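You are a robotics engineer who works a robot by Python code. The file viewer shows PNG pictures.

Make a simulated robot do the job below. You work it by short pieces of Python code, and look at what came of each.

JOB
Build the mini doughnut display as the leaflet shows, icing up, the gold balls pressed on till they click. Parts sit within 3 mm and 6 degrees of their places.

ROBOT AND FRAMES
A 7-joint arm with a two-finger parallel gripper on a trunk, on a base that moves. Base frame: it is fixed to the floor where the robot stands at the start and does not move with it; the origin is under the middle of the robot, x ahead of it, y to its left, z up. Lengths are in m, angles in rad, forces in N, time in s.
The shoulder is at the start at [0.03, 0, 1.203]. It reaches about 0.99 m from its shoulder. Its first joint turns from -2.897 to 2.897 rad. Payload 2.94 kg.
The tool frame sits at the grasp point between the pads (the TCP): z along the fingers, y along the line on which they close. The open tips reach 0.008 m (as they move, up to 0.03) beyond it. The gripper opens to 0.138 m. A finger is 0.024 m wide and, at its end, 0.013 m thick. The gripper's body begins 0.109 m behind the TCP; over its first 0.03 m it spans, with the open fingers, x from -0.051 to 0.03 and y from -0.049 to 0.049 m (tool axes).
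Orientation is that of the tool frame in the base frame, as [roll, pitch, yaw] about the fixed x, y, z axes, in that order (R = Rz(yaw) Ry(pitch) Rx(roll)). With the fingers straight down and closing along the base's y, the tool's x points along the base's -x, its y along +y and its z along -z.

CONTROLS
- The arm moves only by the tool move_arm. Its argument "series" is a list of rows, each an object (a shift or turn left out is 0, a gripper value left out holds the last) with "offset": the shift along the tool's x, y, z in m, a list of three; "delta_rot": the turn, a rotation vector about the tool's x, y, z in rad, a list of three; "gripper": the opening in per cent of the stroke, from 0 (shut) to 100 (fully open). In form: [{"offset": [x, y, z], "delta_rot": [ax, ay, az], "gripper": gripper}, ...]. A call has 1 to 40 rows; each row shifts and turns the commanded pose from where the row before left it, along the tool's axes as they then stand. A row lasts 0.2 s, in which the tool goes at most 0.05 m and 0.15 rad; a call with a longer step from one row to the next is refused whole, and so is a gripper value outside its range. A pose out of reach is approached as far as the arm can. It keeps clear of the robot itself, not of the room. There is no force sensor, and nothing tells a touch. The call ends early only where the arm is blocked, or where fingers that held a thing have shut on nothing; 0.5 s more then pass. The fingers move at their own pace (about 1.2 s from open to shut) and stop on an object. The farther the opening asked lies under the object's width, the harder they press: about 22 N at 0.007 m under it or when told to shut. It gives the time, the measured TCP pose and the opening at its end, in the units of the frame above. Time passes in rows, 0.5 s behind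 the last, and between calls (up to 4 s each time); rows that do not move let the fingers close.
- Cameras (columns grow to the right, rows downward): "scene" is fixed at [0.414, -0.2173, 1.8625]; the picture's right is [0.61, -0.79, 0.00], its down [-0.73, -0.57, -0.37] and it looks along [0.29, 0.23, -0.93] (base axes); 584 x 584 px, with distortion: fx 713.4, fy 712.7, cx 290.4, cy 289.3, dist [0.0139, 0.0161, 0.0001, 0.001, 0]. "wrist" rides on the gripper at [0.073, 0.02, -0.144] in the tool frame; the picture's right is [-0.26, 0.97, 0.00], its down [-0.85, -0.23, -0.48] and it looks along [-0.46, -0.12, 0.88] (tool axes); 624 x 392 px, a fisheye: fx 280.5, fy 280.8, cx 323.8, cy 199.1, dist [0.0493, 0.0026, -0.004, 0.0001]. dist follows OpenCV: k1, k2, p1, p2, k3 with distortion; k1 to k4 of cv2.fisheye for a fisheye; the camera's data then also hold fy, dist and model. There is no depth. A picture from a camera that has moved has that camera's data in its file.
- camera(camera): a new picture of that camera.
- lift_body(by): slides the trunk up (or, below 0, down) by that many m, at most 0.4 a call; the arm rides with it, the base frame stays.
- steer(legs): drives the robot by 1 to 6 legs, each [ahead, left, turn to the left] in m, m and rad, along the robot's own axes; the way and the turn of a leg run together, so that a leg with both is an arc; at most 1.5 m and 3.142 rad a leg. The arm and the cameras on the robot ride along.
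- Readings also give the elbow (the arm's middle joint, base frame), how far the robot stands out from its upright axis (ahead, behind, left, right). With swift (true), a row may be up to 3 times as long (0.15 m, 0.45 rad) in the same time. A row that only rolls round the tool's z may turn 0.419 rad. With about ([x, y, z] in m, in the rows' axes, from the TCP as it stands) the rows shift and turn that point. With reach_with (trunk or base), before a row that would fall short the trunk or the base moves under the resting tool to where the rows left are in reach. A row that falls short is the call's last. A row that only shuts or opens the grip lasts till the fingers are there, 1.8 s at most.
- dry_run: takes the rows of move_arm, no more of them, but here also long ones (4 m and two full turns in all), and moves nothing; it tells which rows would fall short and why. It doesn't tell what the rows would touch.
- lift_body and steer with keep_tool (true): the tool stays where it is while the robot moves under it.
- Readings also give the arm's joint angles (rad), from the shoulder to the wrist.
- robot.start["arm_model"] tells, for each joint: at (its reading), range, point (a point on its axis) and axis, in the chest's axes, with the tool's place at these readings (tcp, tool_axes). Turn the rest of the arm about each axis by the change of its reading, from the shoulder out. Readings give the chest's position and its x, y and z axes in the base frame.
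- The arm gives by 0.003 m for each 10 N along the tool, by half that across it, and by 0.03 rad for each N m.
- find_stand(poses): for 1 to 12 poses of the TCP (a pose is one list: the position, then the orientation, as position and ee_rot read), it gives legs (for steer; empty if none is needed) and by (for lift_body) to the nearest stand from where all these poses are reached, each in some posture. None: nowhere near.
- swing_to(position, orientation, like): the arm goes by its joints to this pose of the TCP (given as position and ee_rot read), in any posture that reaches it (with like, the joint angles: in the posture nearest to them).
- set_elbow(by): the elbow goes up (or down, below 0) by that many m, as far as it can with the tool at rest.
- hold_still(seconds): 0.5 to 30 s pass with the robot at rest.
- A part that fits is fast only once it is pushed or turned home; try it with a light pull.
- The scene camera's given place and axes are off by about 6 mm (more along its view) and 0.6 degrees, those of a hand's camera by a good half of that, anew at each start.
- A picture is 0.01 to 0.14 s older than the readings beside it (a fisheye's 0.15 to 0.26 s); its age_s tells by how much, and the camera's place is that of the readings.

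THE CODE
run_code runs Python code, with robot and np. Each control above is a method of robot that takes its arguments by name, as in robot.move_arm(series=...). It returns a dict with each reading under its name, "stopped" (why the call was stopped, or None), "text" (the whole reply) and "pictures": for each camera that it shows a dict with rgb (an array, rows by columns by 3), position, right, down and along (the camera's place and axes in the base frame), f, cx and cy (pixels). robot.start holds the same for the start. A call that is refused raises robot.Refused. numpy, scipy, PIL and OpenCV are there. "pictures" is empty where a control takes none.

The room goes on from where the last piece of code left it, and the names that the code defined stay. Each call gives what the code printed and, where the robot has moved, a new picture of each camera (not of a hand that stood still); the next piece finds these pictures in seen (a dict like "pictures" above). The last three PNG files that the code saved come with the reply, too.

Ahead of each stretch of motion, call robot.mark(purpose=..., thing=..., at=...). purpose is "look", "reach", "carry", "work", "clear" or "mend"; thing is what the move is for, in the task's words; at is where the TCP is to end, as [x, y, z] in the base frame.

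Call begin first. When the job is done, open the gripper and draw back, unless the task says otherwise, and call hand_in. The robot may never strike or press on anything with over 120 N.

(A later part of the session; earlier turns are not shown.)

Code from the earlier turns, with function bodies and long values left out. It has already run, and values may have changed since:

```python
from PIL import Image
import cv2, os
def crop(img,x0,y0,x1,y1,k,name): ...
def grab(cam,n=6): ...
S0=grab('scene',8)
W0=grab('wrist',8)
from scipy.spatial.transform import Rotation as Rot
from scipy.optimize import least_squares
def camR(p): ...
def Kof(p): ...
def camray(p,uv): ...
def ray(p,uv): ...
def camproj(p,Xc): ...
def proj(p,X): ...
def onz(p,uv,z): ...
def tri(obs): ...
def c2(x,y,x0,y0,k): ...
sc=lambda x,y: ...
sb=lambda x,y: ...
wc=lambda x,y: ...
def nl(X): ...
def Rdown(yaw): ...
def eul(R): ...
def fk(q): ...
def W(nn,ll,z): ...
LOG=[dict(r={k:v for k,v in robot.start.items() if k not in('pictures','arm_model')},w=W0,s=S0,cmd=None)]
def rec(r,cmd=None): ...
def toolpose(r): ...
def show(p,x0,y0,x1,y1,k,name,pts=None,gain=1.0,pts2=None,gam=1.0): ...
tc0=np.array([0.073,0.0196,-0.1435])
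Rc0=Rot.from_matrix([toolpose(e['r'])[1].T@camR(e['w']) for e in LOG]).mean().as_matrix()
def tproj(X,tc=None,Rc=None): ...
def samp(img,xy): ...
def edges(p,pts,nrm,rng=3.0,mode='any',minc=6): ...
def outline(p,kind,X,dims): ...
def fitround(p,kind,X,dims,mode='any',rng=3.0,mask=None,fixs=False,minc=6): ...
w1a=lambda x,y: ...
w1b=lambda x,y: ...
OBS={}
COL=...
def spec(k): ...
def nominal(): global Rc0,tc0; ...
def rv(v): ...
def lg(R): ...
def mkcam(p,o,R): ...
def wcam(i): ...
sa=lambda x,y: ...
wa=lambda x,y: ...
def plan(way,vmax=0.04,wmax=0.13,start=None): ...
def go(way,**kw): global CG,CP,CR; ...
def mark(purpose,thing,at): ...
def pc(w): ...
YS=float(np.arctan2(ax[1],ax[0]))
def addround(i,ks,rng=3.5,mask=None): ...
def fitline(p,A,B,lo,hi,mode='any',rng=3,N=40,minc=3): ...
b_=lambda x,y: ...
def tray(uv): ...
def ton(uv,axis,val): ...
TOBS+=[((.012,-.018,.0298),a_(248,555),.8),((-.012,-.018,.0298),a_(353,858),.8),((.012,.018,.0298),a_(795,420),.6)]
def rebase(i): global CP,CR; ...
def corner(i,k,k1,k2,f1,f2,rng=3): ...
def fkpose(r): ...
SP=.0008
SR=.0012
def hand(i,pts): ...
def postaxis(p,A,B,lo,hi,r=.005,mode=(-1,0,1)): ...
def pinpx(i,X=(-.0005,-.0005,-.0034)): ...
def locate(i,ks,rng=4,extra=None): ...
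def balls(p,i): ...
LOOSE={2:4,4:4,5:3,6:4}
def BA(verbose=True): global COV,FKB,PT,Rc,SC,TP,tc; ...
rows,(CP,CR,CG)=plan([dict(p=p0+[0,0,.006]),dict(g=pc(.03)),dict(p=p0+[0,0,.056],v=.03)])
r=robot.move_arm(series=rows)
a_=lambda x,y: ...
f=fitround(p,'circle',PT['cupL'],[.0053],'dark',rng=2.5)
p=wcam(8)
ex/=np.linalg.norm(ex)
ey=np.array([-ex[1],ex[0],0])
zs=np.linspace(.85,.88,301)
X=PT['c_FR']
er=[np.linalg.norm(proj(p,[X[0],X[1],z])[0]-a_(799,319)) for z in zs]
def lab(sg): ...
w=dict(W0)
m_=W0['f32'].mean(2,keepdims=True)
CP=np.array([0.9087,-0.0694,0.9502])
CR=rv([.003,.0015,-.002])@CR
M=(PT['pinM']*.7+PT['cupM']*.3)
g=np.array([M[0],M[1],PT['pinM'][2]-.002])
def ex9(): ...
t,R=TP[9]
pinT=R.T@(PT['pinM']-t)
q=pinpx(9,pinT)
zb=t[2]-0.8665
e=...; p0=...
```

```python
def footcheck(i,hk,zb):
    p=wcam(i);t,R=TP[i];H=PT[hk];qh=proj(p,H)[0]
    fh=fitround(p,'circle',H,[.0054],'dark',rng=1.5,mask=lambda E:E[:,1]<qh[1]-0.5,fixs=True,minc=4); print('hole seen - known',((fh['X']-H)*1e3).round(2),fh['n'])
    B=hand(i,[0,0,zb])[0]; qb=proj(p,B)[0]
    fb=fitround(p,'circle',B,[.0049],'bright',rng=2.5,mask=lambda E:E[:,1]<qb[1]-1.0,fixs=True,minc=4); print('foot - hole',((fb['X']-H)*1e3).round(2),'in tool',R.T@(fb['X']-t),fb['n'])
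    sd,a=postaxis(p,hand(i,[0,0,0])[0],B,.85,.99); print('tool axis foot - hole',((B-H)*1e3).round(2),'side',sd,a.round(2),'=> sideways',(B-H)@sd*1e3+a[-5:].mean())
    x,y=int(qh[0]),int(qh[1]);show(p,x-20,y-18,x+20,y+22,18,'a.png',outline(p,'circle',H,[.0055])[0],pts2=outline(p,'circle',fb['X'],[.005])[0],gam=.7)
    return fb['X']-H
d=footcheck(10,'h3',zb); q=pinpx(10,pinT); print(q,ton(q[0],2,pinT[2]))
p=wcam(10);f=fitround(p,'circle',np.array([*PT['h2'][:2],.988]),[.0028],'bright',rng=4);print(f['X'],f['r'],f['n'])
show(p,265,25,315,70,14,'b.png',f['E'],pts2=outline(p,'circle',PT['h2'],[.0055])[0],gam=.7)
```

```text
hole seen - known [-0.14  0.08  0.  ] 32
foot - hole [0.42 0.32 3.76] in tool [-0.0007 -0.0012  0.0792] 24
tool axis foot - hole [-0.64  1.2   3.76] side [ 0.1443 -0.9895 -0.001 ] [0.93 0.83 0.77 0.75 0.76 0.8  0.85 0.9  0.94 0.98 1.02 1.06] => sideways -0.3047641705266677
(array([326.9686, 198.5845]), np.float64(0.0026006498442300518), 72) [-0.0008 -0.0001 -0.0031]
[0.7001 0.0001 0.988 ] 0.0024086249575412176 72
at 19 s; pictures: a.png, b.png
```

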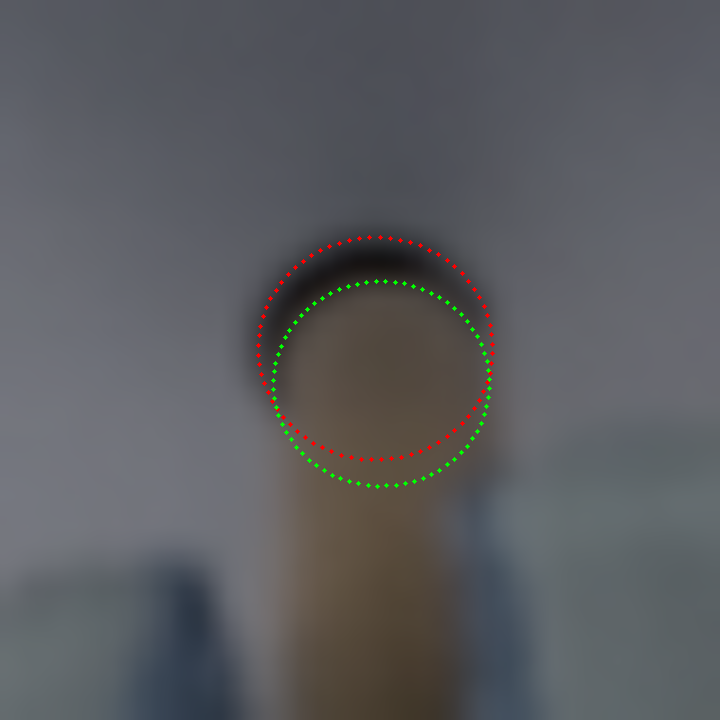

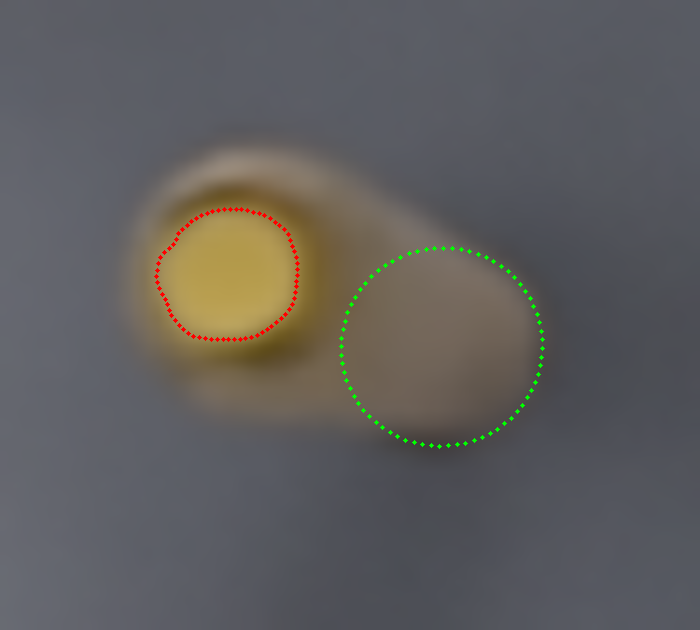

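```python
p0=CP.copy()
mark('work','medium post',p0+[0,0,-.026])
e=go([dict(p=p0+[-.0005,-.0003,-.0015]),dict(p=p0+[-.0005,-.0003,-.008],v=.0035),dict(p=p0+[-.0002,-.0006,-.024],v=.008),dict(p=p0+[-.0001,-.0007,-.0305],v=.004),dict()])
locate(11,['ballB','ballC','white','green','yellow']);print(pinpx(11,pinT),'foot z',TP[11][0][2]-zb)
show(e['w'],285,105,365,215,9,'a.png',gam=.7)
```

```text
LOG 11
time: 20.5
position: [0.7799, 0.0318, 0.9646]
ee_rot: [3.139, 0.005, -2.752]
gripper_width: 0.0101
joint angles: [0.175, 0.689, 0.168, 1.676, -0.147, 0.784, 0.063]
elbow: [0.5357, -0.0838, 1.4594]
joints allow a turn about the tool's z of: [3.84, -3.665]
trunk travel left (down, up): [-0.423, 0.031]
robot x, y, heading: [0.2583, -0.1555, 0.39]
stands out: [0.606, 0.283, 0.283, 0.283]
chest position: [0.2569, -0.1557, 1.2022]
chest axes: [[0.9245, 0.3812, 0.0004], [-0.3812, 0.9245, -0.0002], [-0.0005, 0.0, 1.0]]
rows 9 stopped None cmd [0.7793 0.0309 0.9602] err mm [0.6 0.9 4.4] cam-err mm [ 1.3 -0.   3.7] rot err mrad [ 4.3 -3.7  8.6]
11 ballB [ 0.3 -1.1  0. ] 11.56 71 0.08
11 ballC [-1.5 -0.1  0. ] 11.36 50 0.17
11 white [-0.6  2.   0. ] 28.55 62 0.13
11 green [1.1 2.  0. ] 28.23 59 0.17
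11 yellow [ 1.1 -0.8  0. ] 28.28 59 0.15
located 11 [0.7799 0.0318 0.9665] vs cmd mm [0.6 0.9 6.3] mrad [ 4.7 -3.8  7.3] vs reading [-0.   0.   1.9] fk-cmd [1.  1.  4.7] cost 11.6
Traceback (most recent call last):
  File "code28", line 5, in <module>
    locate(11,['ballB','ballC','white','green','yellow']);print(pinpx(11,pinT),'foot z',TP[11][0][2]-zb)
                                                                ~~~~~^^^^^^^^^
  File "code19", line 7, in pinpx
    p=wcam(i); f=fitround(p,'circle',hand(i,X)[0],[.0034],'bright',rng=4); return f['uv'],f['r'],f['n']
                                                                                  ~^^^^^^
TypeError: 'NoneType' object is not subscriptable
at 21 s; pictures: scene, wrist
```

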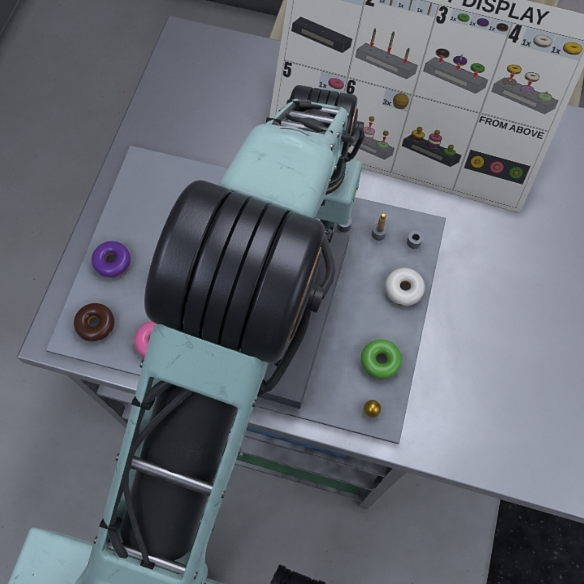

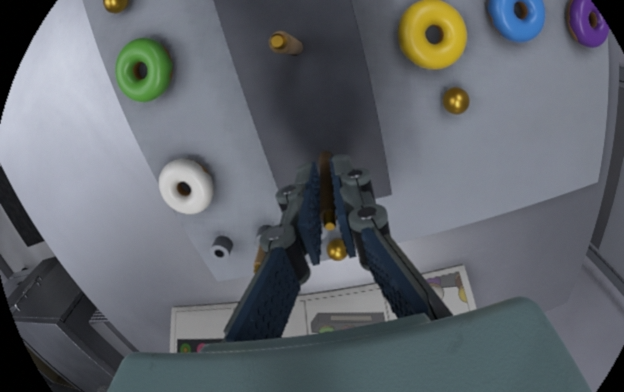

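```python
p=wcam(11);t,R=TP[11]
qh=proj(p,PT['h3'])[0];x,y=int(qh[0]),int(qh[1]);print(qh,R.T@(PT['h3']-t))
show(p,x-20,y-18,x+20,y+22,18,'a.png',outline(p,'circle',PT['h3'],[.0055])[0][::3],gam=.6)
show(p,295,135,365,245,9,'b.png',gam=.6)
show(LOG[10]['w'],x-20,y-26,x+20,y+14,18,'c.png',gam=.6)
print(ton((330,226),2,-.022),ton((330,226),0,-.0008))
```

```text
[325.5739 157.7822] [ 0.0008 -0.0002  0.06  ]
[-0.007  -0.0002 -0.022 ] [-0.0008  0.0012 -0.0314]
at 21 s; pictures: a.png, b.png, c.png
```

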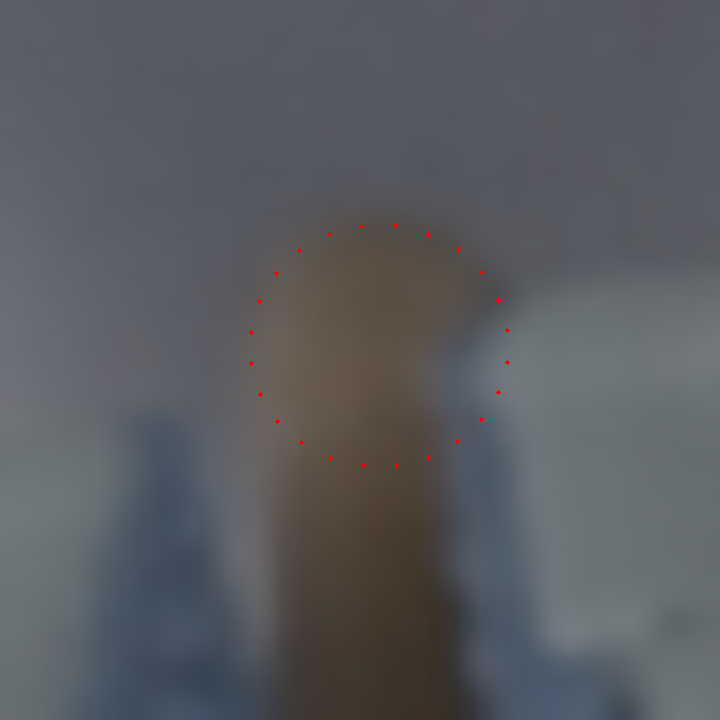

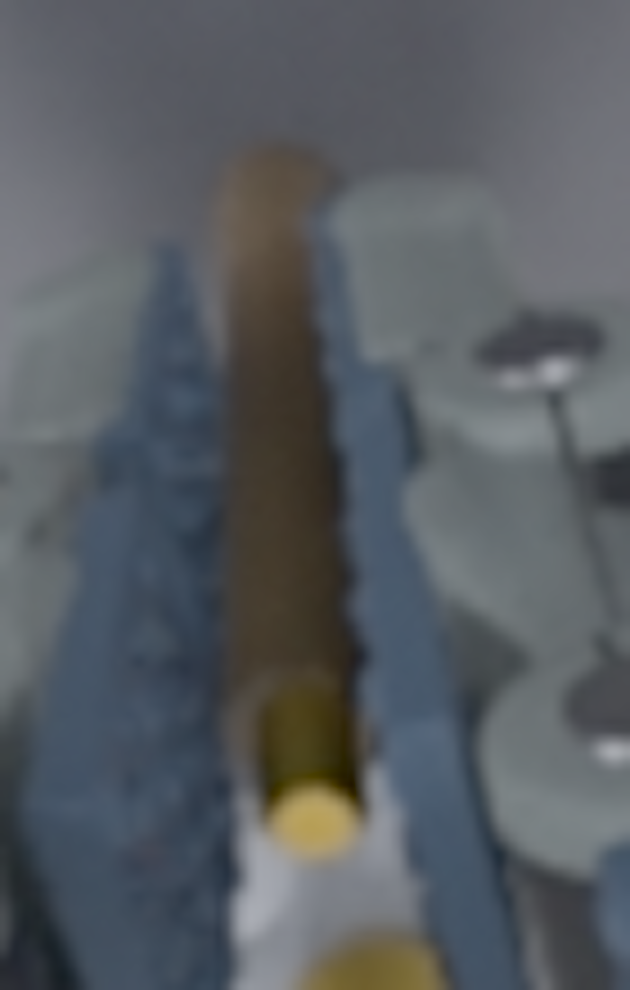

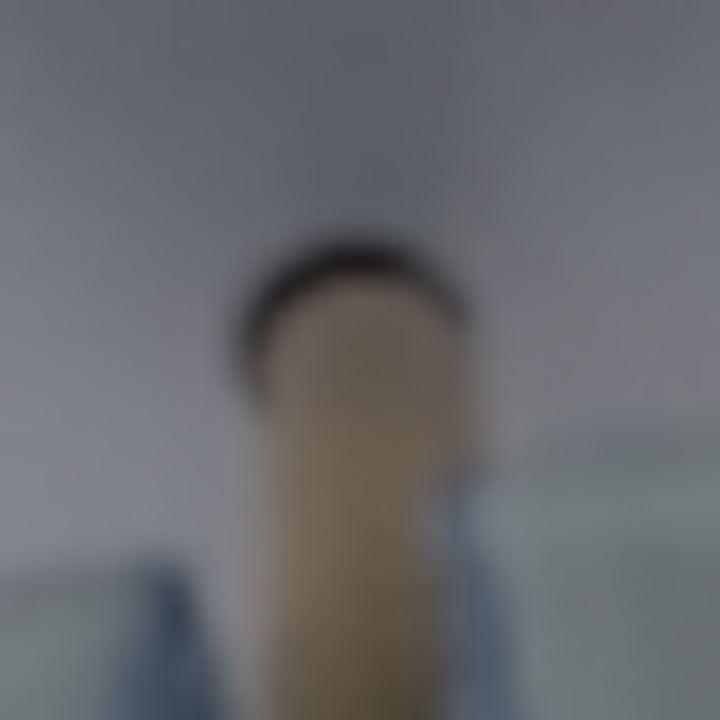

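```python
from scipy.ndimage import gaussian_filter
def synthfit(i,H,foot=None,axis=(0,0,1.),rh=.0055,rp=.005,win=(11,11,2),free_h=True,sig=None,gam=2.2,name=None,fit_r=False,xmax=None):
    """render hole (+post) with blur and fit it to the picture's luminance"""
    p=wcam(i);o=p['position'];qh=proj(p,H)[0];x,y=int(round(qh[0])),int(round(qh[1]));ss=4;pad=5
    x0,x1,y0,y1=x-win[0],x+win[0]+1,y-win[1],y+win[2]+1
    xs=(np.arange((x1-x0+2*pad)*ss)+.5)/ss-.5+x0-pad;ys=(np.arange((y1-y0+2*pad)*ss)+.5)/ss-.5+y0-pad
    XX,YY=np.meshgrid(xs,ys);D=(camray(p,np.c_[XX.ravel(),YY.ravel()])@camR(p).T).reshape(*XX.shape,3)
    Y=p['f32'][y0:y1,x0:x1]@[.299,.587,.114];mpp=np.linalg.norm(H-o)/p['f']/ss
    soft=lambda d:np.clip(.5-d/mpp,0,1); ax=np.array(axis,float)/np.linalg.norm(axis)
    gx,gy=(XX-x)/10,(YY-y)/10
    msk=np.ones_like(Y,bool)
    if xmax is not None: 
        gxx,gyy=np.meshgrid(np.arange(x0,x1),np.arange(y0,y1)); msk&=~((gxx>xmax[0])&(gyy>xmax[1]))
    def ren(v):
        Hh=H+np.r_[v[0:2]*1e-3,0];Pz=o+D*((Hh[2]-o[2])/D[...,2:]);mh=soft(np.linalg.norm(Pz-Hh,axis=2)-rh-v[12]*1e-3)
        L=(np.abs(v[5]+v[6]*gx+v[7]*gy)/255)**gam*(1-mh)+(abs(v[8])/255)**gam*mh
        if foot is not None:
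            F=foot+np.r_[v[2:4]*1e-3,0];tb=((F-o)@ax)/(D@ax)
            op=(o-F)-((o-F)@ax)*ax;Dp=D-(D@ax)[...,None]*ax;tt=np.minimum(-(Dp@op)/(Dp*Dp).sum(2),tb)
            mp=soft(np.linalg.norm(op+Dp*tt[...,None],axis=2)-rp);L=L*(1-mp)+mp*(np.abs(v[9]+v[10]*gx+v[11]*gy)/255)**gam
        L=gaussian_filter(L,abs(v[4])*ss);L=L.reshape(L.shape[0]//ss,ss,-1,ss).mean((1,3))[pad:-pad,pad:-pad]
        return 255*L**(1/gam)
    bg=np.median(Y[0]);v0=np.array([0,0,0,0,sig or 1.,bg,0,0,5,bg,0,0,0.])
    def f(v): return np.r_[(ren(v)-Y)[msk]/2,v[0:2]/(1 if free_h is True else free_h),v[2:4]/5,(v[4]-v0[4])/(.01 if sig else 1),(v[8]-5)/3,(v[9]-bg)/30,v[10:12]/10,v[12]/(2 if fit_r else .001)]
    r_=least_squares(f,v0,diff_step=None,x_scale=[.3]*5+[3]*7+[.3]);v=r_.x
    if name:
        im=np.hstack([Y,ren(v),128+3*(Y-ren(v))*msk]);show({'f32':np.repeat(im[...,None],3,2),'rgb':None},0,0,im.shape[1],im.shape[0],14,name)
    rms=np.sqrt(np.mean((ren(v)-Y)[msk]**2))
    if foot is None: print('hole',v[[0,1,12,4,5,8]].round(2),'rms',rms.round(2)); return v
    d=foot+np.r_[v[2:4]*1e-3,0]-H-np.r_[v[0:2]*1e-3,0]
    print(i,'hole shift',v[:2].round(2),'foot-hole mm',(d*1e3).round(2),'rms',rms.round(2),v[4:].round(1)); return d,foot+np.r_[v[2:4]*1e-3,0]
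for gm in (1,2.2):
    for i,k in((4,'h1'),(7,'h1'),(3,'h3')): synthfit(i,PT[k],win=(12,12,12),gam=gm,fit_r=True,name='a.png')
```

```text
hole [ 0.04  0.08 -0.18  0.8  65.19  4.48] rms 1.07
hole [ 0.05  0.15 -0.15  0.84 63.3   4.38] rms 1.75
hole [ 0.08 -0.14 -0.13  0.89 59.74  1.2 ] rms 1.59
hole [ 0.04  0.07  0.22  0.66 65.18  4.64] rms 1.05
hole [ 0.05  0.15  0.21  0.69 63.29  4.49] rms 1.77
hole [ 0.08 -0.14  0.24  0.7  59.71  1.12] rms 1.58
at 21 s; pictures: a.png
```

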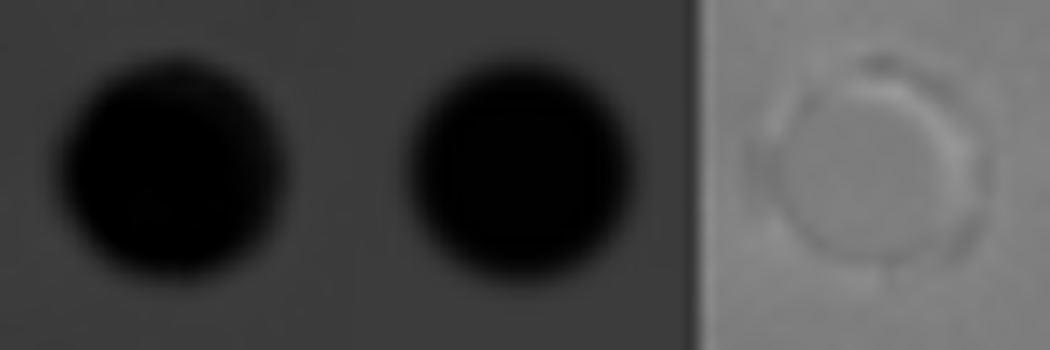

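```python
for gm,rh,sg in((1,.0054,.82),(1.4,.0055,.76)):
    synthfit(4,PT['h2'],hand(4,[0,0,.1005])[0],gam=gm,rh=rh,sig=sg,free_h=.15,name='a.png')
    synthfit(10,PT['h3'],hand(10,[-.0003,-.001,.0792])[0],gam=gm,rh=rh,sig=sg,free_h=.15,name='b.png')
    for i in (5,6,7): synthfit(i,PT['h2'],PT['h2'].copy(),gam=gm,rh=rh,sig=sg,free_h=.15)
    synthfit(11,PT['h3'],PT['h3']+[-.0008,-.0005,0],axis=(.093,.037,1),gam=gm,rh=rh,sig=sg,free_h=.15,name='c.png',xmax=(327,153))
p=wcam(11);f=fitround(p,'circle',hand(11,[-.007,-.0003,-.022])[0],[.0027],[-.5,-.2,1.2],rng=2);print(f['uv'],f['r'],f['n'],f['X'])
w=dict(p);m_=p['f32'].mean(2,keepdims=True);w['f32']=m_+4*(p['f32']-m_)
show(w,x-20,y-18,x+20,y+22,18,'c.png',outline(p,'circle',PT['h3'],[.0055])[0][::3],gam=.6)
```

```text
4 hole shift [-0.25  0.06] foot-hole mm [-0.29 -0.28 10.73] rms 3.91 [ 0.9 83.8 -1.9 13.4  5.1 63.2 -2.2 -1.2  0. ]
10 hole shift [-0.25 -0.2 ] foot-hole mm [0.47 0.7  3.76] rms 3.08 [ 0.8 70.4 -0.8 16.4  1.6 47.2 -8.8 -0.3  0. ]
5 hole shift [-0.42  0.15] foot-hole mm [-0.01 -0.19  0.  ] rms 3.79 [ 0.8 69.1  2.4 11.8  3.2 44.5 -5.4 18.8  0. ]
6 hole shift [-0.44 -0.26] foot-hole mm [-0.88  0.51  0.  ] rms 2.53 [ 0.8 64.7  0.8 12.5 10.1 43.9 -1.5 23.5  0. ]
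7 hole shift [-0.52  0.16] foot-hole mm [-0.36  0.    0.  ] rms 2.33 [ 0.8 64.8  2.6 11.5  3.1 48.8 -5.5 20.3  0. ]
11 hole shift [-0.04  0.05] foot-hole mm [-1.6  -0.89  0.  ] rms 1.08 [  0.8  47.3  -0.4   3.9   4.9  40.6 -14.9   7.4   0. ]
4 hole shift [-0.35  0.06] foot-hole mm [ 0.   -0.26 10.73] rms 3.9 [ 0.8 83.6 -2.  13.2  5.2 63.1 -2.2 -0.6  0. ]
10 hole shift [-0.34 -0.24] foot-hole mm [0.72 0.82 3.76] rms 3.1 [ 0.8 70.2 -0.8 16.2  2.  47.1 -8.3  1.2  0. ]
5 hole shift [-0.5   0.11] foot-hole mm [-0.08 -0.34  0.  ] rms 3.79 [ 0.8 68.9  2.4 11.7  6.9 44.6 -4.4 19.5  0. ]
6 hole shift [-0.42 -0.23] foot-hole mm [-0.93  0.5   0.  ] rms 2.59 [ 0.8 64.5  0.8 12.4  8.9 44.  -1.4 23.2  0. ]
7 hole shift [0.11 0.22] foot-hole mm [-1.48 -0.71  0.  ] rms 2.18 [ 0.8 64.9  2.5 11.3  8.5 49.  -1.4 20.1  0. ]
11 hole shift [-0.02  0.06] foot-hole mm [-1.64 -0.88  0.  ] rms 1.09 [  0.8  47.3  -0.4   3.9   5.   40.6 -14.7   7.3   0. ]
[329.4491 224.4061] 0.0030857625463617962 50 [0.7854 0.0337 0.9886]
at 21 s; pictures: a.png, b.png, c.png
```

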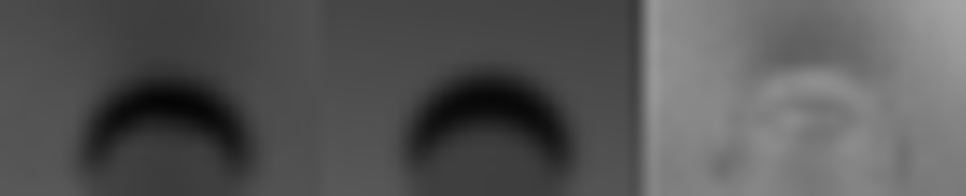

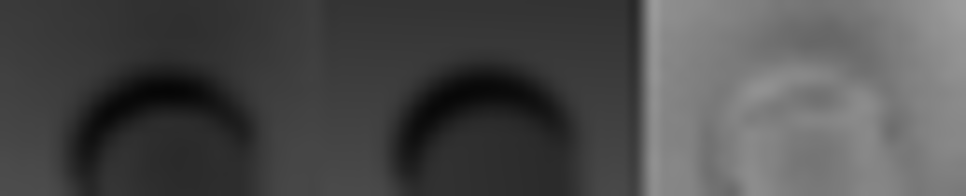

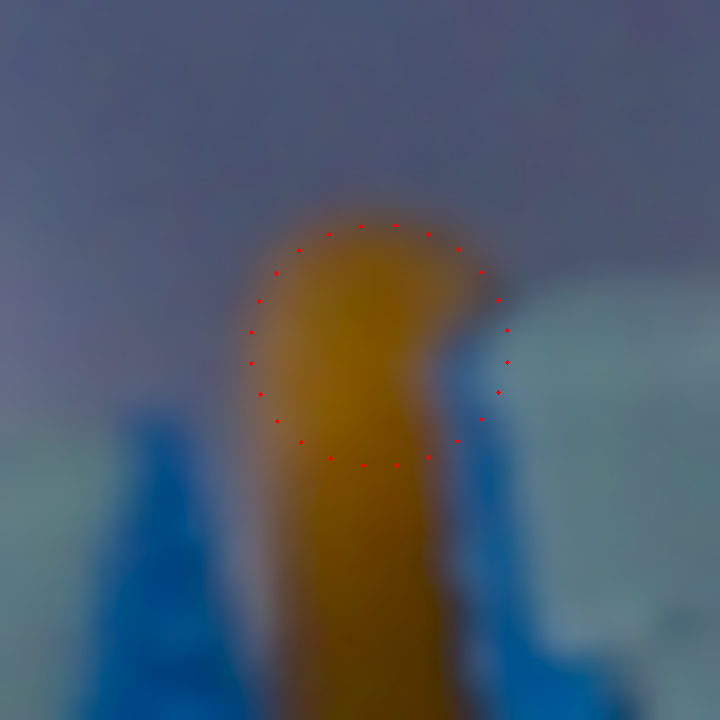

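```python
LOOSE[11]=4
p0=CP.copy()
mark('mend','medium post',p0+[.002,.0007,.0045])
e=go([dict(p=p0+[.001,.0002,.0045]),dict(p=p0+[.0022,.0008,.0045]),dict()])
locate(12,['ballB','ballC','white','green','yellow'])
p=wcam(12);t,R=TP[12]
qh=proj(p,PT['h3'])[0];x,y=int(qh[0]),int(qh[1]);print(qh,R.T@(PT['h3']-t))
def sat(p,k=3):
    w=dict(p);m_=p['f32'].mean(2,keepdims=True);w['f32']=m_+k*(p['f32']-m_);return w
show(sat(p,2),x-20,y-18,x+20,y+22,18,'a.png',outline(p,'circle',PT['h3'],[.0055])[0][::3],gam=.6)
show(p,295,135,365,245,9,'b.png',gam=.6)
```

```text
LOG 12
time: 21.3
position: [0.7805, 0.0301, 0.9646]
ee_rot: [3.141, -0.002, -2.753]
gripper_width: 0.0101
joint angles: [0.173, 0.691, 0.166, 1.67, -0.148, 0.794, 0.063]
elbow: [0.5327, -0.0843, 1.4613]
joints allow a turn about the tool's z of: [3.84, -3.665]
trunk travel left (down, up): [-0.423, 0.031]
robot x, y, heading: [0.2583, -0.1555, 0.39]
stands out: [0.606, 0.283, 0.283, 0.283]
chest position: [0.2579, -0.1557, 1.2024]
chest axes: [[0.9246, 0.3811, 0.0], [-0.3811, 0.9246, -0.0001], [0.0, 0.0001, 1.0]]
rows 3 stopped None cmd [0.7815 0.0317 0.9647] err mm [-1.  -1.6 -0.1] cam-err mm [-0.4 -1.4  0.3] rot err mrad [-0.2  2.1  7.6]
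12 ballB [0.8 0.7 0. ] 11.71 72 0.08
12 ballC [1.9 0.7 0. ] 11.53 48 0.15
12 white [1.6 0.  0. ] 29.04 62 0.17
12 green [ 1.5 -0.5  0. ] 28.7 60 0.15
12 yellow [0.9 0.5 0. ] 28.69 55 0.14
located 12 [0.7798 0.0303 0.9642] vs cmd mm [-1.6 -1.4 -0.6] mrad [0.2 2.  6.6] vs reading [-0.7  0.2 -0.4] fk-cmd [-0.3 -0.6  0.6] cost 5.6
[327.8408 159.604 ] [-0.0002  0.0013  0.0576]
at 21 s; pictures: scene, wrist, a.png, b.png
```

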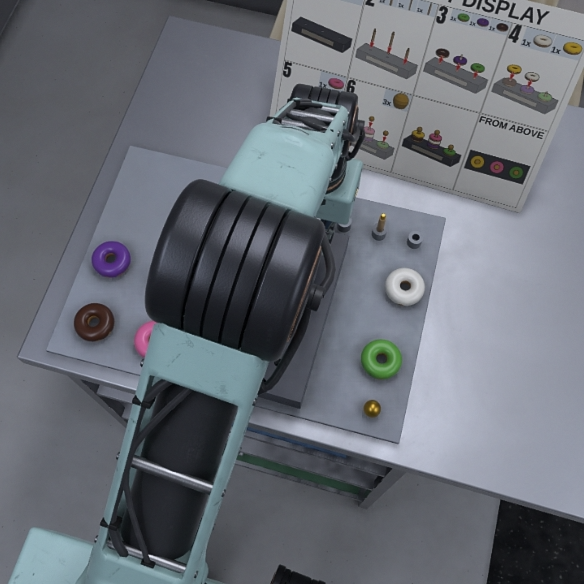

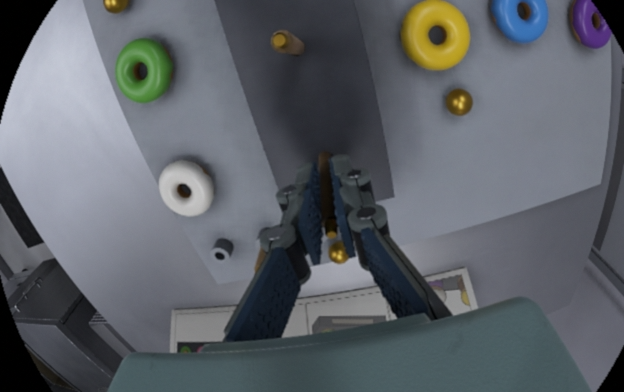

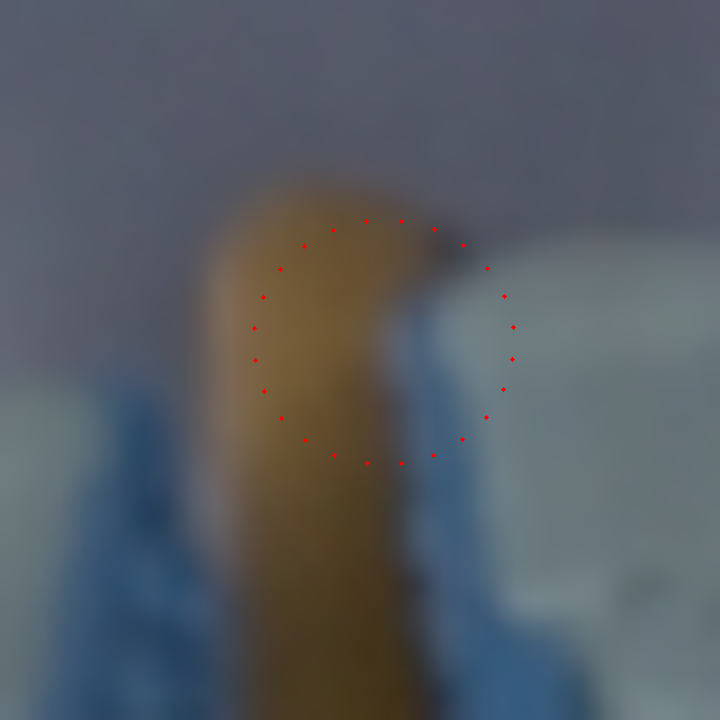

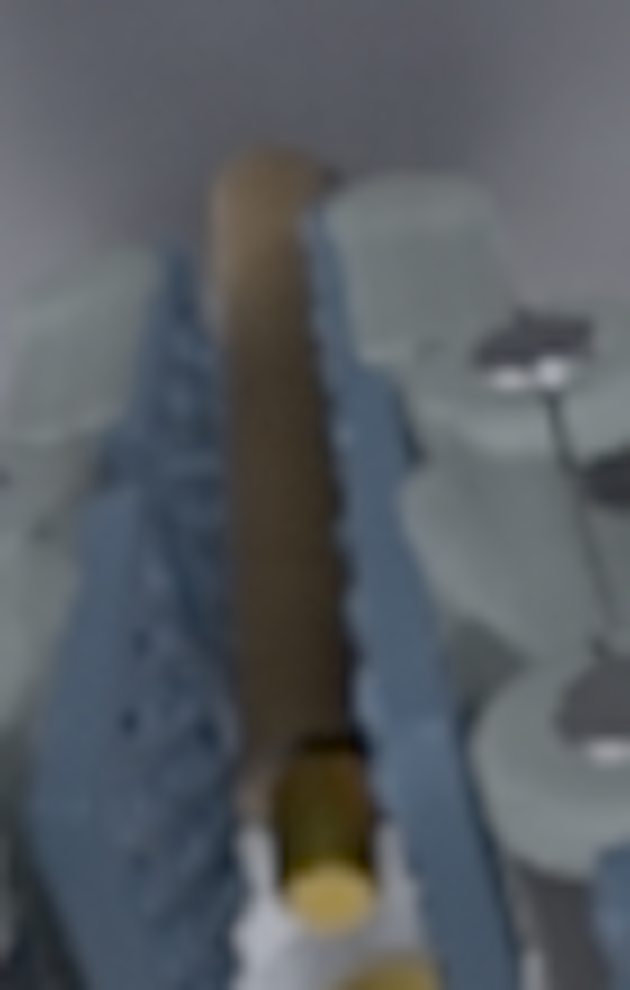

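```python
p=wcam(12);t,R=TP[12]
Ft=np.array([.0025,.0,.0572])
for it in range(2):
    dr=tray((330.8,234.2));ss_=np.linspace(.12,.18,601);Xs=tc+ss_[:,None]*dr;Tt=Xs[np.argmin(np.abs(np.linalg.norm(Xs-Ft,axis=1)-.080))]
    at=(Tt-Ft)/np.linalg.norm(Tt-Ft); aw=R@at; rot=np.cross(aw,[0,0,1.]);rot*=np.arcsin(np.linalg.norm(rot))/np.linalg.norm(rot)
    Fw=t+R@Ft;pv=mkcam(p,Fw+rv(rot)@(p['position']-Fw),rv(rot)@camR(p));qb=proj(pv,Fw)[0]
    fb=fitround(pv,'circle',Fw,[.005],[-1,0,1],rng=2.5,mask=lambda E:(E[:,1]<qb[1]-2.5)|((E[:,0]<qb[0])&(E[:,1]<qb[1])),fixs=True,minc=2)
    Ft=R.T@(rv(rot).T@(fb['X']-Fw)+Fw-t);print(Ft,Tt,rot,fb['n'],'foot-hole',(t+R@Ft-PT['h3'])*1e3)
FtM=Ft.copy();atM=at.copy()
R1=rv(rot*0.95)@CR
Fc=CP+CR@Ft; Fn=np.array([PT['h3'][0]+.0006,PT['h3'][1]-.0001,PT['h3'][2]+.0035]);print(Fc-PT['h3'])
mark('mend','medium post',Fn-R1@Ft)
Rm=rv(rot*.475)@CR
e=go([dict(p=CP+[0,0,.003]),dict(p=Fn+[0,0,.002]-Rm@Ft,R=Rm),dict(p=Fn+[0,0,.002]-R1@Ft,R=R1),dict(p=Fn-R1@Ft),dict(n=2)])
locate(13,['ballB','ballC','white','green','yellow'])
def footview(i,hk,Ft):
    p=wcam(i);t,R=TP[i];Fw=t+R@Ft;qh=proj(p,PT[hk])[0];x,y=int(qh[0]),int(qh[1]);print('foot-hole by hand pose',((Fw-PT[hk])*1e3).round(2))
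    show(sat(p,2),x-20,y-18,x+20,y+22,18,'a.png',outline(p,'circle',PT[hk],[.0055])[0][::3],pts2=outline(p,'circle',Fw,[.005])[0][::3],gam=.6)
    show(p,295,135,365,245,9,'b.png',gam=.6)
footview(13,'h3',FtM);print(TP[13][1]@atM)
```

```text
[ 0.0028 -0.0003  0.0571] [-0.0126 -0.0012 -0.0213] [ 0.0572 -0.184   0.    ] 31 foot-hole [-2.1276 -2.6612  0.4757]
[ 0.0028 -0.0003  0.0571] [-0.0126 -0.0012 -0.0213] [ 0.0623 -0.186   0.    ] 31 foot-hole [-2.1325 -2.6675  0.477 ]
[-0.0004 -0.0012  0.0011]
LOG 13
time: 22.5
position: [0.7704, 0.0296, 0.9653]
ee_rot: [-3.132, 0.187, -2.752]
gripper_width: 0.0097
joint angles: [0.168, 0.572, 0.148, 1.908, -0.171, 0.487, 0.096]
elbow: [0.5027, -0.0904, 1.4846]
joints allow a turn about the tool's z of: [3.84, -3.84]
trunk travel left (down, up): [-0.423, 0.031]
robot x, y, heading: [0.2583, -0.1555, 0.39]
stands out: [0.573, 0.283, 0.283, 0.283]
chest position: [0.2578, -0.1557, 1.2025]
chest axes: [[0.9245, 0.3811, 0.0001], [-0.3811, 0.9245, 0.0], [-0.0001, 0.0, 1.0]]
rows 6 stopped None cmd [0.7724 0.0295 0.9667] err mm [-2.   0.1 -1.4] cam-err mm [-0.7 -1.2  1.1] rot err mrad [ 1.5 -0.5  7.8]
13 ballB [0.5 0.1 0. ] 11.7 71 0.07
13 ballC [1.9 0.  0. ] 11.3 38 0.19
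13 white [ 0.9 -0.4  0. ] 29.06 62 0.14
13 green [ 0.9 -0.5  0. ] 28.71 54 0.17
13 yellow [ 0.4 -0.1  0. ] 28.81 51 0.17
located 13 [0.7706 0.0295 0.9661] vs cmd mm [-1.8 -0.  -0.6] mrad [1.9 1.6 7.5] vs reading [ 0.2 -0.1  0.8] fk-cmd [-1.5 -0.5  0.3] cost 5.8
foot-hole by hand pose [-1.28  0.02  2.84]
[0.0093 0.0002 1.    ]
at 23 s; pictures: scene, wrist, a.png, b.png
```

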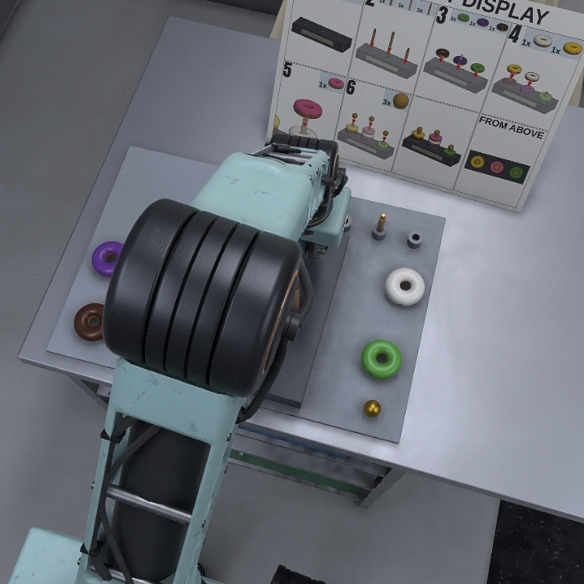

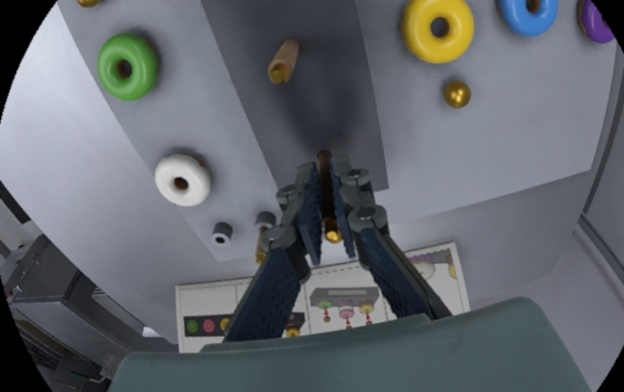

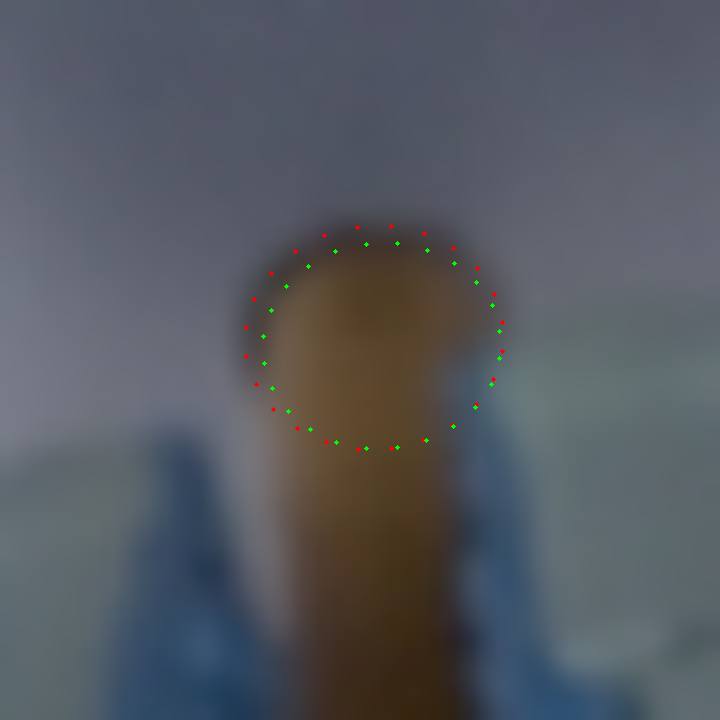

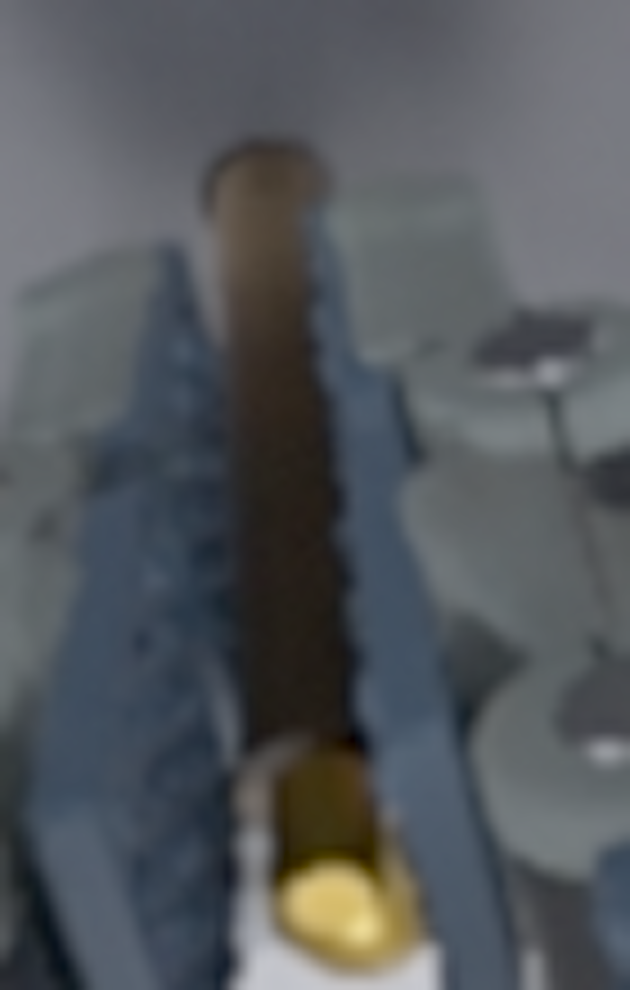

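```python
p0=CP.copy()
mark('mend','medium post',p0+[.0012,0,-.021])
e=go([dict(p=p0+[.0012,0,-.001]),dict(p=p0+[.0012,0,-.0055],v=.0016),dict()])
locate(14,['ballB','ballC','white','green','yellow'])
footview(14,'h3',FtM)
```

```text
LOG 14
time: 23.8
position: [0.7719, 0.0298, 0.9591]
ee_rot: [-3.132, 0.187, -2.752]
gripper_width: 0.0097
joint angles: [0.164, 0.585, 0.145, 1.908, -0.175, 0.473, 0.099]
elbow: [0.505, -0.088, 1.4844]
joints allow a turn about the tool's z of: [3.84, -3.84]
trunk travel left (down, up): [-0.423, 0.031]
robot x, y, heading: [0.2583, -0.1555, 0.39]
stands out: [0.574, 0.283, 0.283, 0.283]
chest position: [0.258, -0.1557, 1.2025]
chest axes: [[0.9245, 0.3811, -0.0001], [-0.3811, 0.9245, 0.0], [0.0001, 0.0, 1.0]]
rows 5 stopped None cmd [0.7736 0.0295 0.9612] err mm [-1.7  0.3 -2.1] cam-err mm [-1.9 -0.5 -0.3] rot err mrad [ 1.5 -0.5  7.8]
14 ballB [0.1 0.3 0. ] 11.65 66 0.1
14 ballC [0.6 0.2 0. ] 11.21 39 0.16
14 white [0.  0.5 0. ] 28.99 60 0.14
14 green [0.5 0.3 0. ] 28.62 59 0.2
14 yellow [0.1 0.1 0. ] 28.78 49 0.15
located 14 [0.7715 0.0296 0.9602] vs cmd mm [-2.   0.1 -1. ] mrad [2.4 0.4 8. ] vs reading [-0.4 -0.2  1.1] fk-cmd [-2.2  0.5 -0.3] cost 5.7
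foot-hole by hand pose [-0.26  0.21 -3.04]
at 24 s; pictures: scene, wrist, a.png, b.png
```

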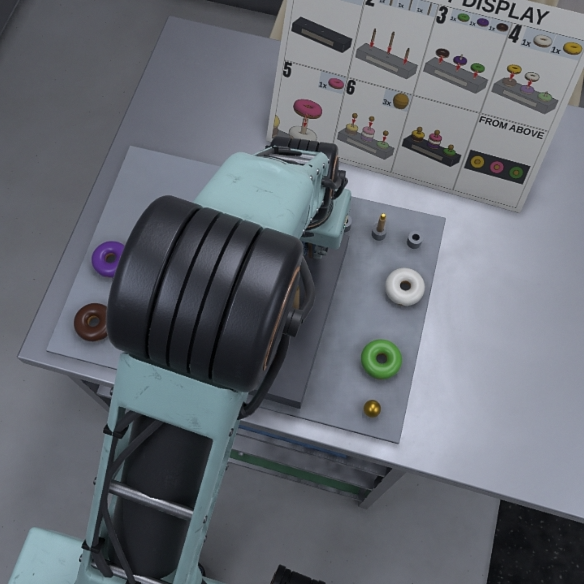

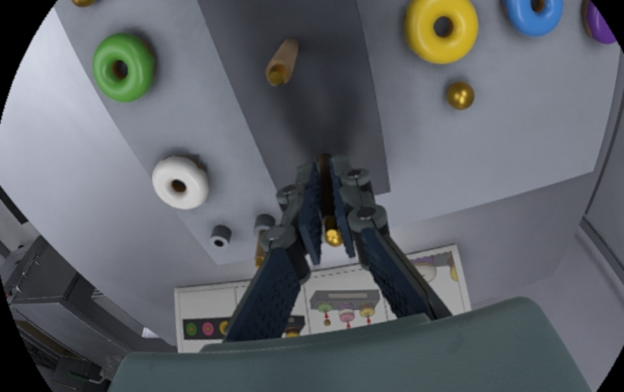

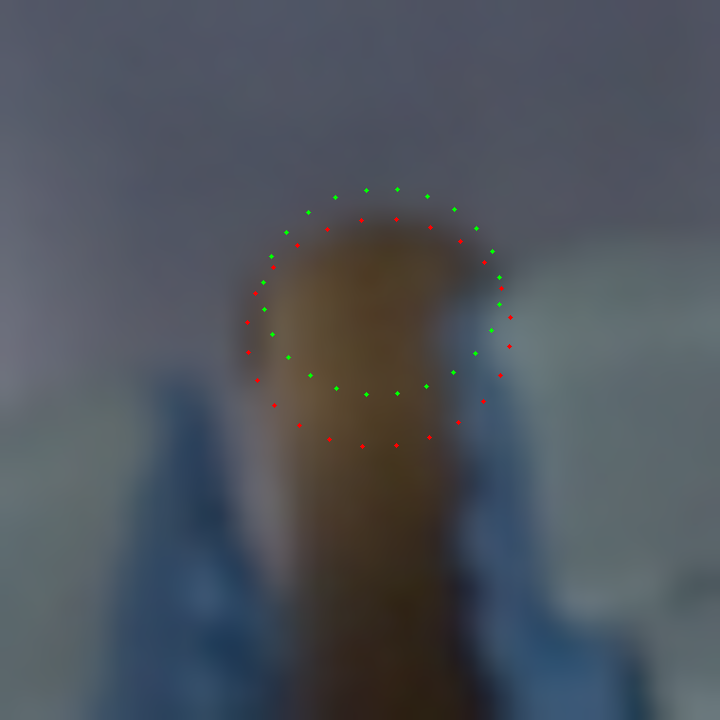

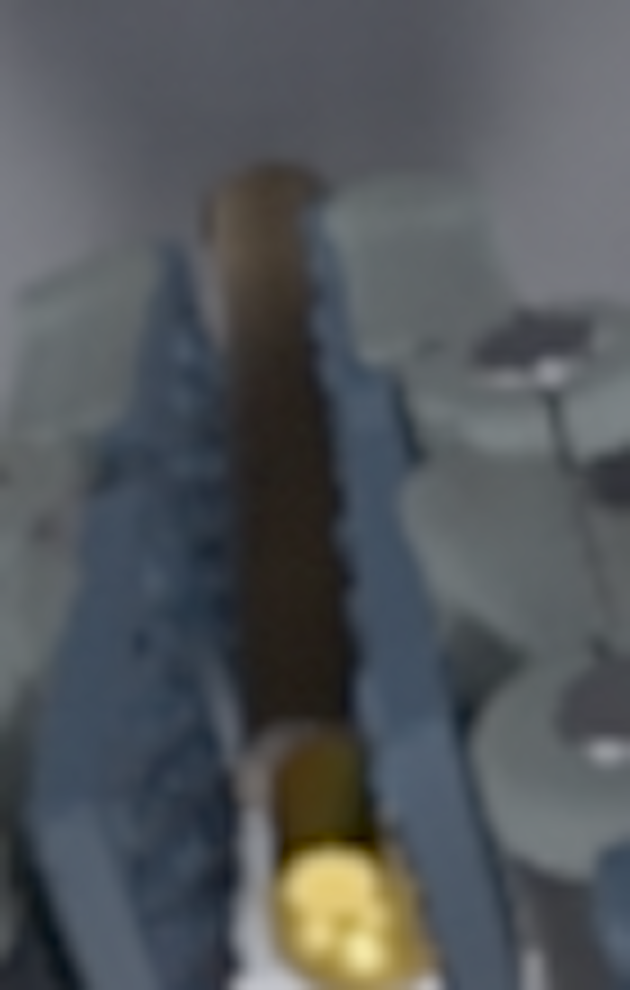

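```python
p0=CP.copy()
mark('work','medium post',p0+[0,0,-.017])
e=go([dict(p=p0+[.0002,-.0001,-.014],v=.007),dict(p=p0+[.0002,-.0001,-.020],v=.003),dict()])
locate(15,['ballB','ballC','white','green'])
footview(15,'h3',FtM)
```

```text
LOG 15
time: 25.1
position: [0.7725, 0.0279, 0.9403]
ee_rot: [-3.132, 0.19, -2.753]
gripper_width: 0.0097
joint angles: [0.157, 0.625, 0.133, 1.908, -0.182, 0.429, 0.103]
elbow: [0.5163, -0.0827, 1.4743]
joints allow a turn about the tool's z of: [4.014, -3.84]
trunk travel left (down, up): [-0.423, 0.031]
robot x, y, heading: [0.2583, -0.1555, 0.39]
stands out: [0.575, 0.283, 0.283, 0.283]
chest position: [0.258, -0.1556, 1.2025]
chest axes: [[0.9245, 0.3811, -0.0001], [-0.3811, 0.9245, 0.0], [0.0001, 0.0001, 1.0]]
rows 6 stopped None cmd [0.7738 0.0294 0.9412] err mm [-1.3 -1.5 -0.9] cam-err mm [-1.7 -0.4  0.6] rot err mrad [ 2.7 -3.2  6.8]
15 ballB [0.9 0.1 0. ] 11.61 66 0.11
15 ballC [ 1.  -0.3  0. ] 11.35 46 0.16
15 white [0.1 0.4 0. ] 28.97 58 0.14
15 green [0.6 0.7 0. ] 28.66 54 0.19
located 15 [0.772  0.0291 0.9416] vs cmd mm [-1.8 -0.3  0.4] mrad [ 3.  -2.1  8.3] vs reading [-0.5  1.2  1.3] fk-cmd [-0.5  0.2  0.9] cost 7.5
foot-hole by hand pose [  0.33  -0.3  -21.56]
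at 25 s; pictures: scene, wrist, a.png, b.png
```

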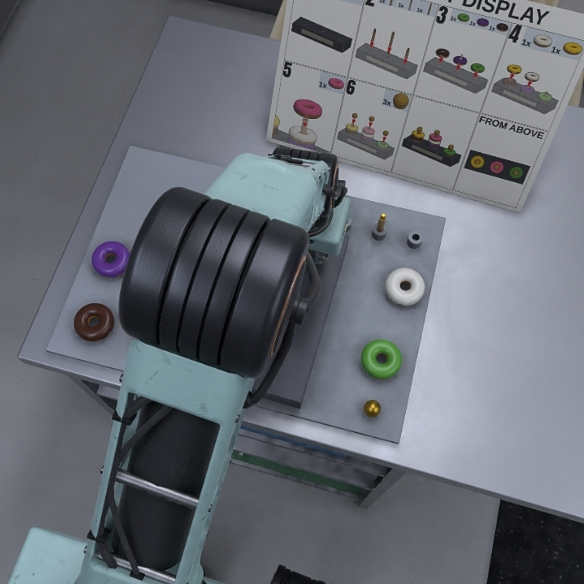

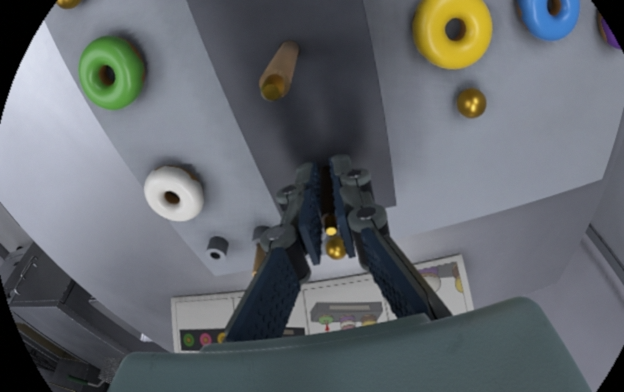

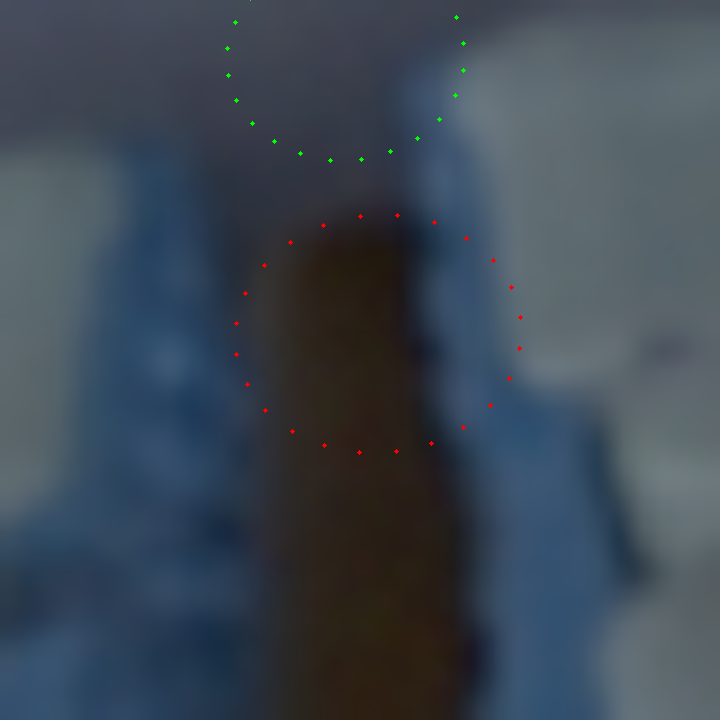

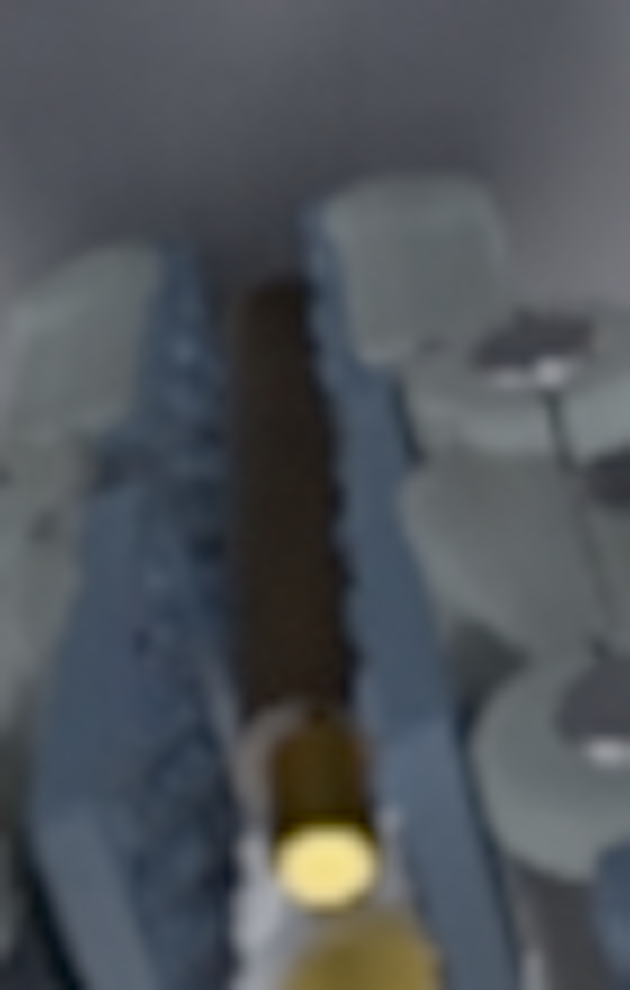

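```python
p=wcam(15)
def onaxis(p,uv,H):
    d=ray(p,uv);o=p['position'];s_=((H-o)[:2]@d[:2])/(d[:2]@d[:2]);return o+s_*d
print('M top',onaxis(p,c2(327,866,295,135,9),PT['h3']))
ims=[]
for i in (10,12,13,15):
    p=wcam(i);X=np.array([.7001,.0001,.988]);q=proj(p,X)[0];x,y=int(q[0]),int(q[1])
    show(p,x-20,y-20,x+20,y+20,12,'t.png',outline(p,'circle',X,[.003])[0][::4],pts2=outline(p,'circle',X-[0,0,.01],[.005])[0][::4],gam=.6);ims.append(np.array(Image.open('t.png')))
os.remove('t.png')
Image.fromarray(np.vstack([np.hstack(ims[:2]),np.hstack(ims[2:])])).save('a.png')
print('lowest fingertip',hand(15,[[.012,0,.030],[-.012,0,.030]])[:,2]-PT['h3'][2])
```

```text
M top [0.7794 0.0313 0.9631]
lowest fingertip [0.0034 0.0079]
at 25 s; pictures: a.png
```

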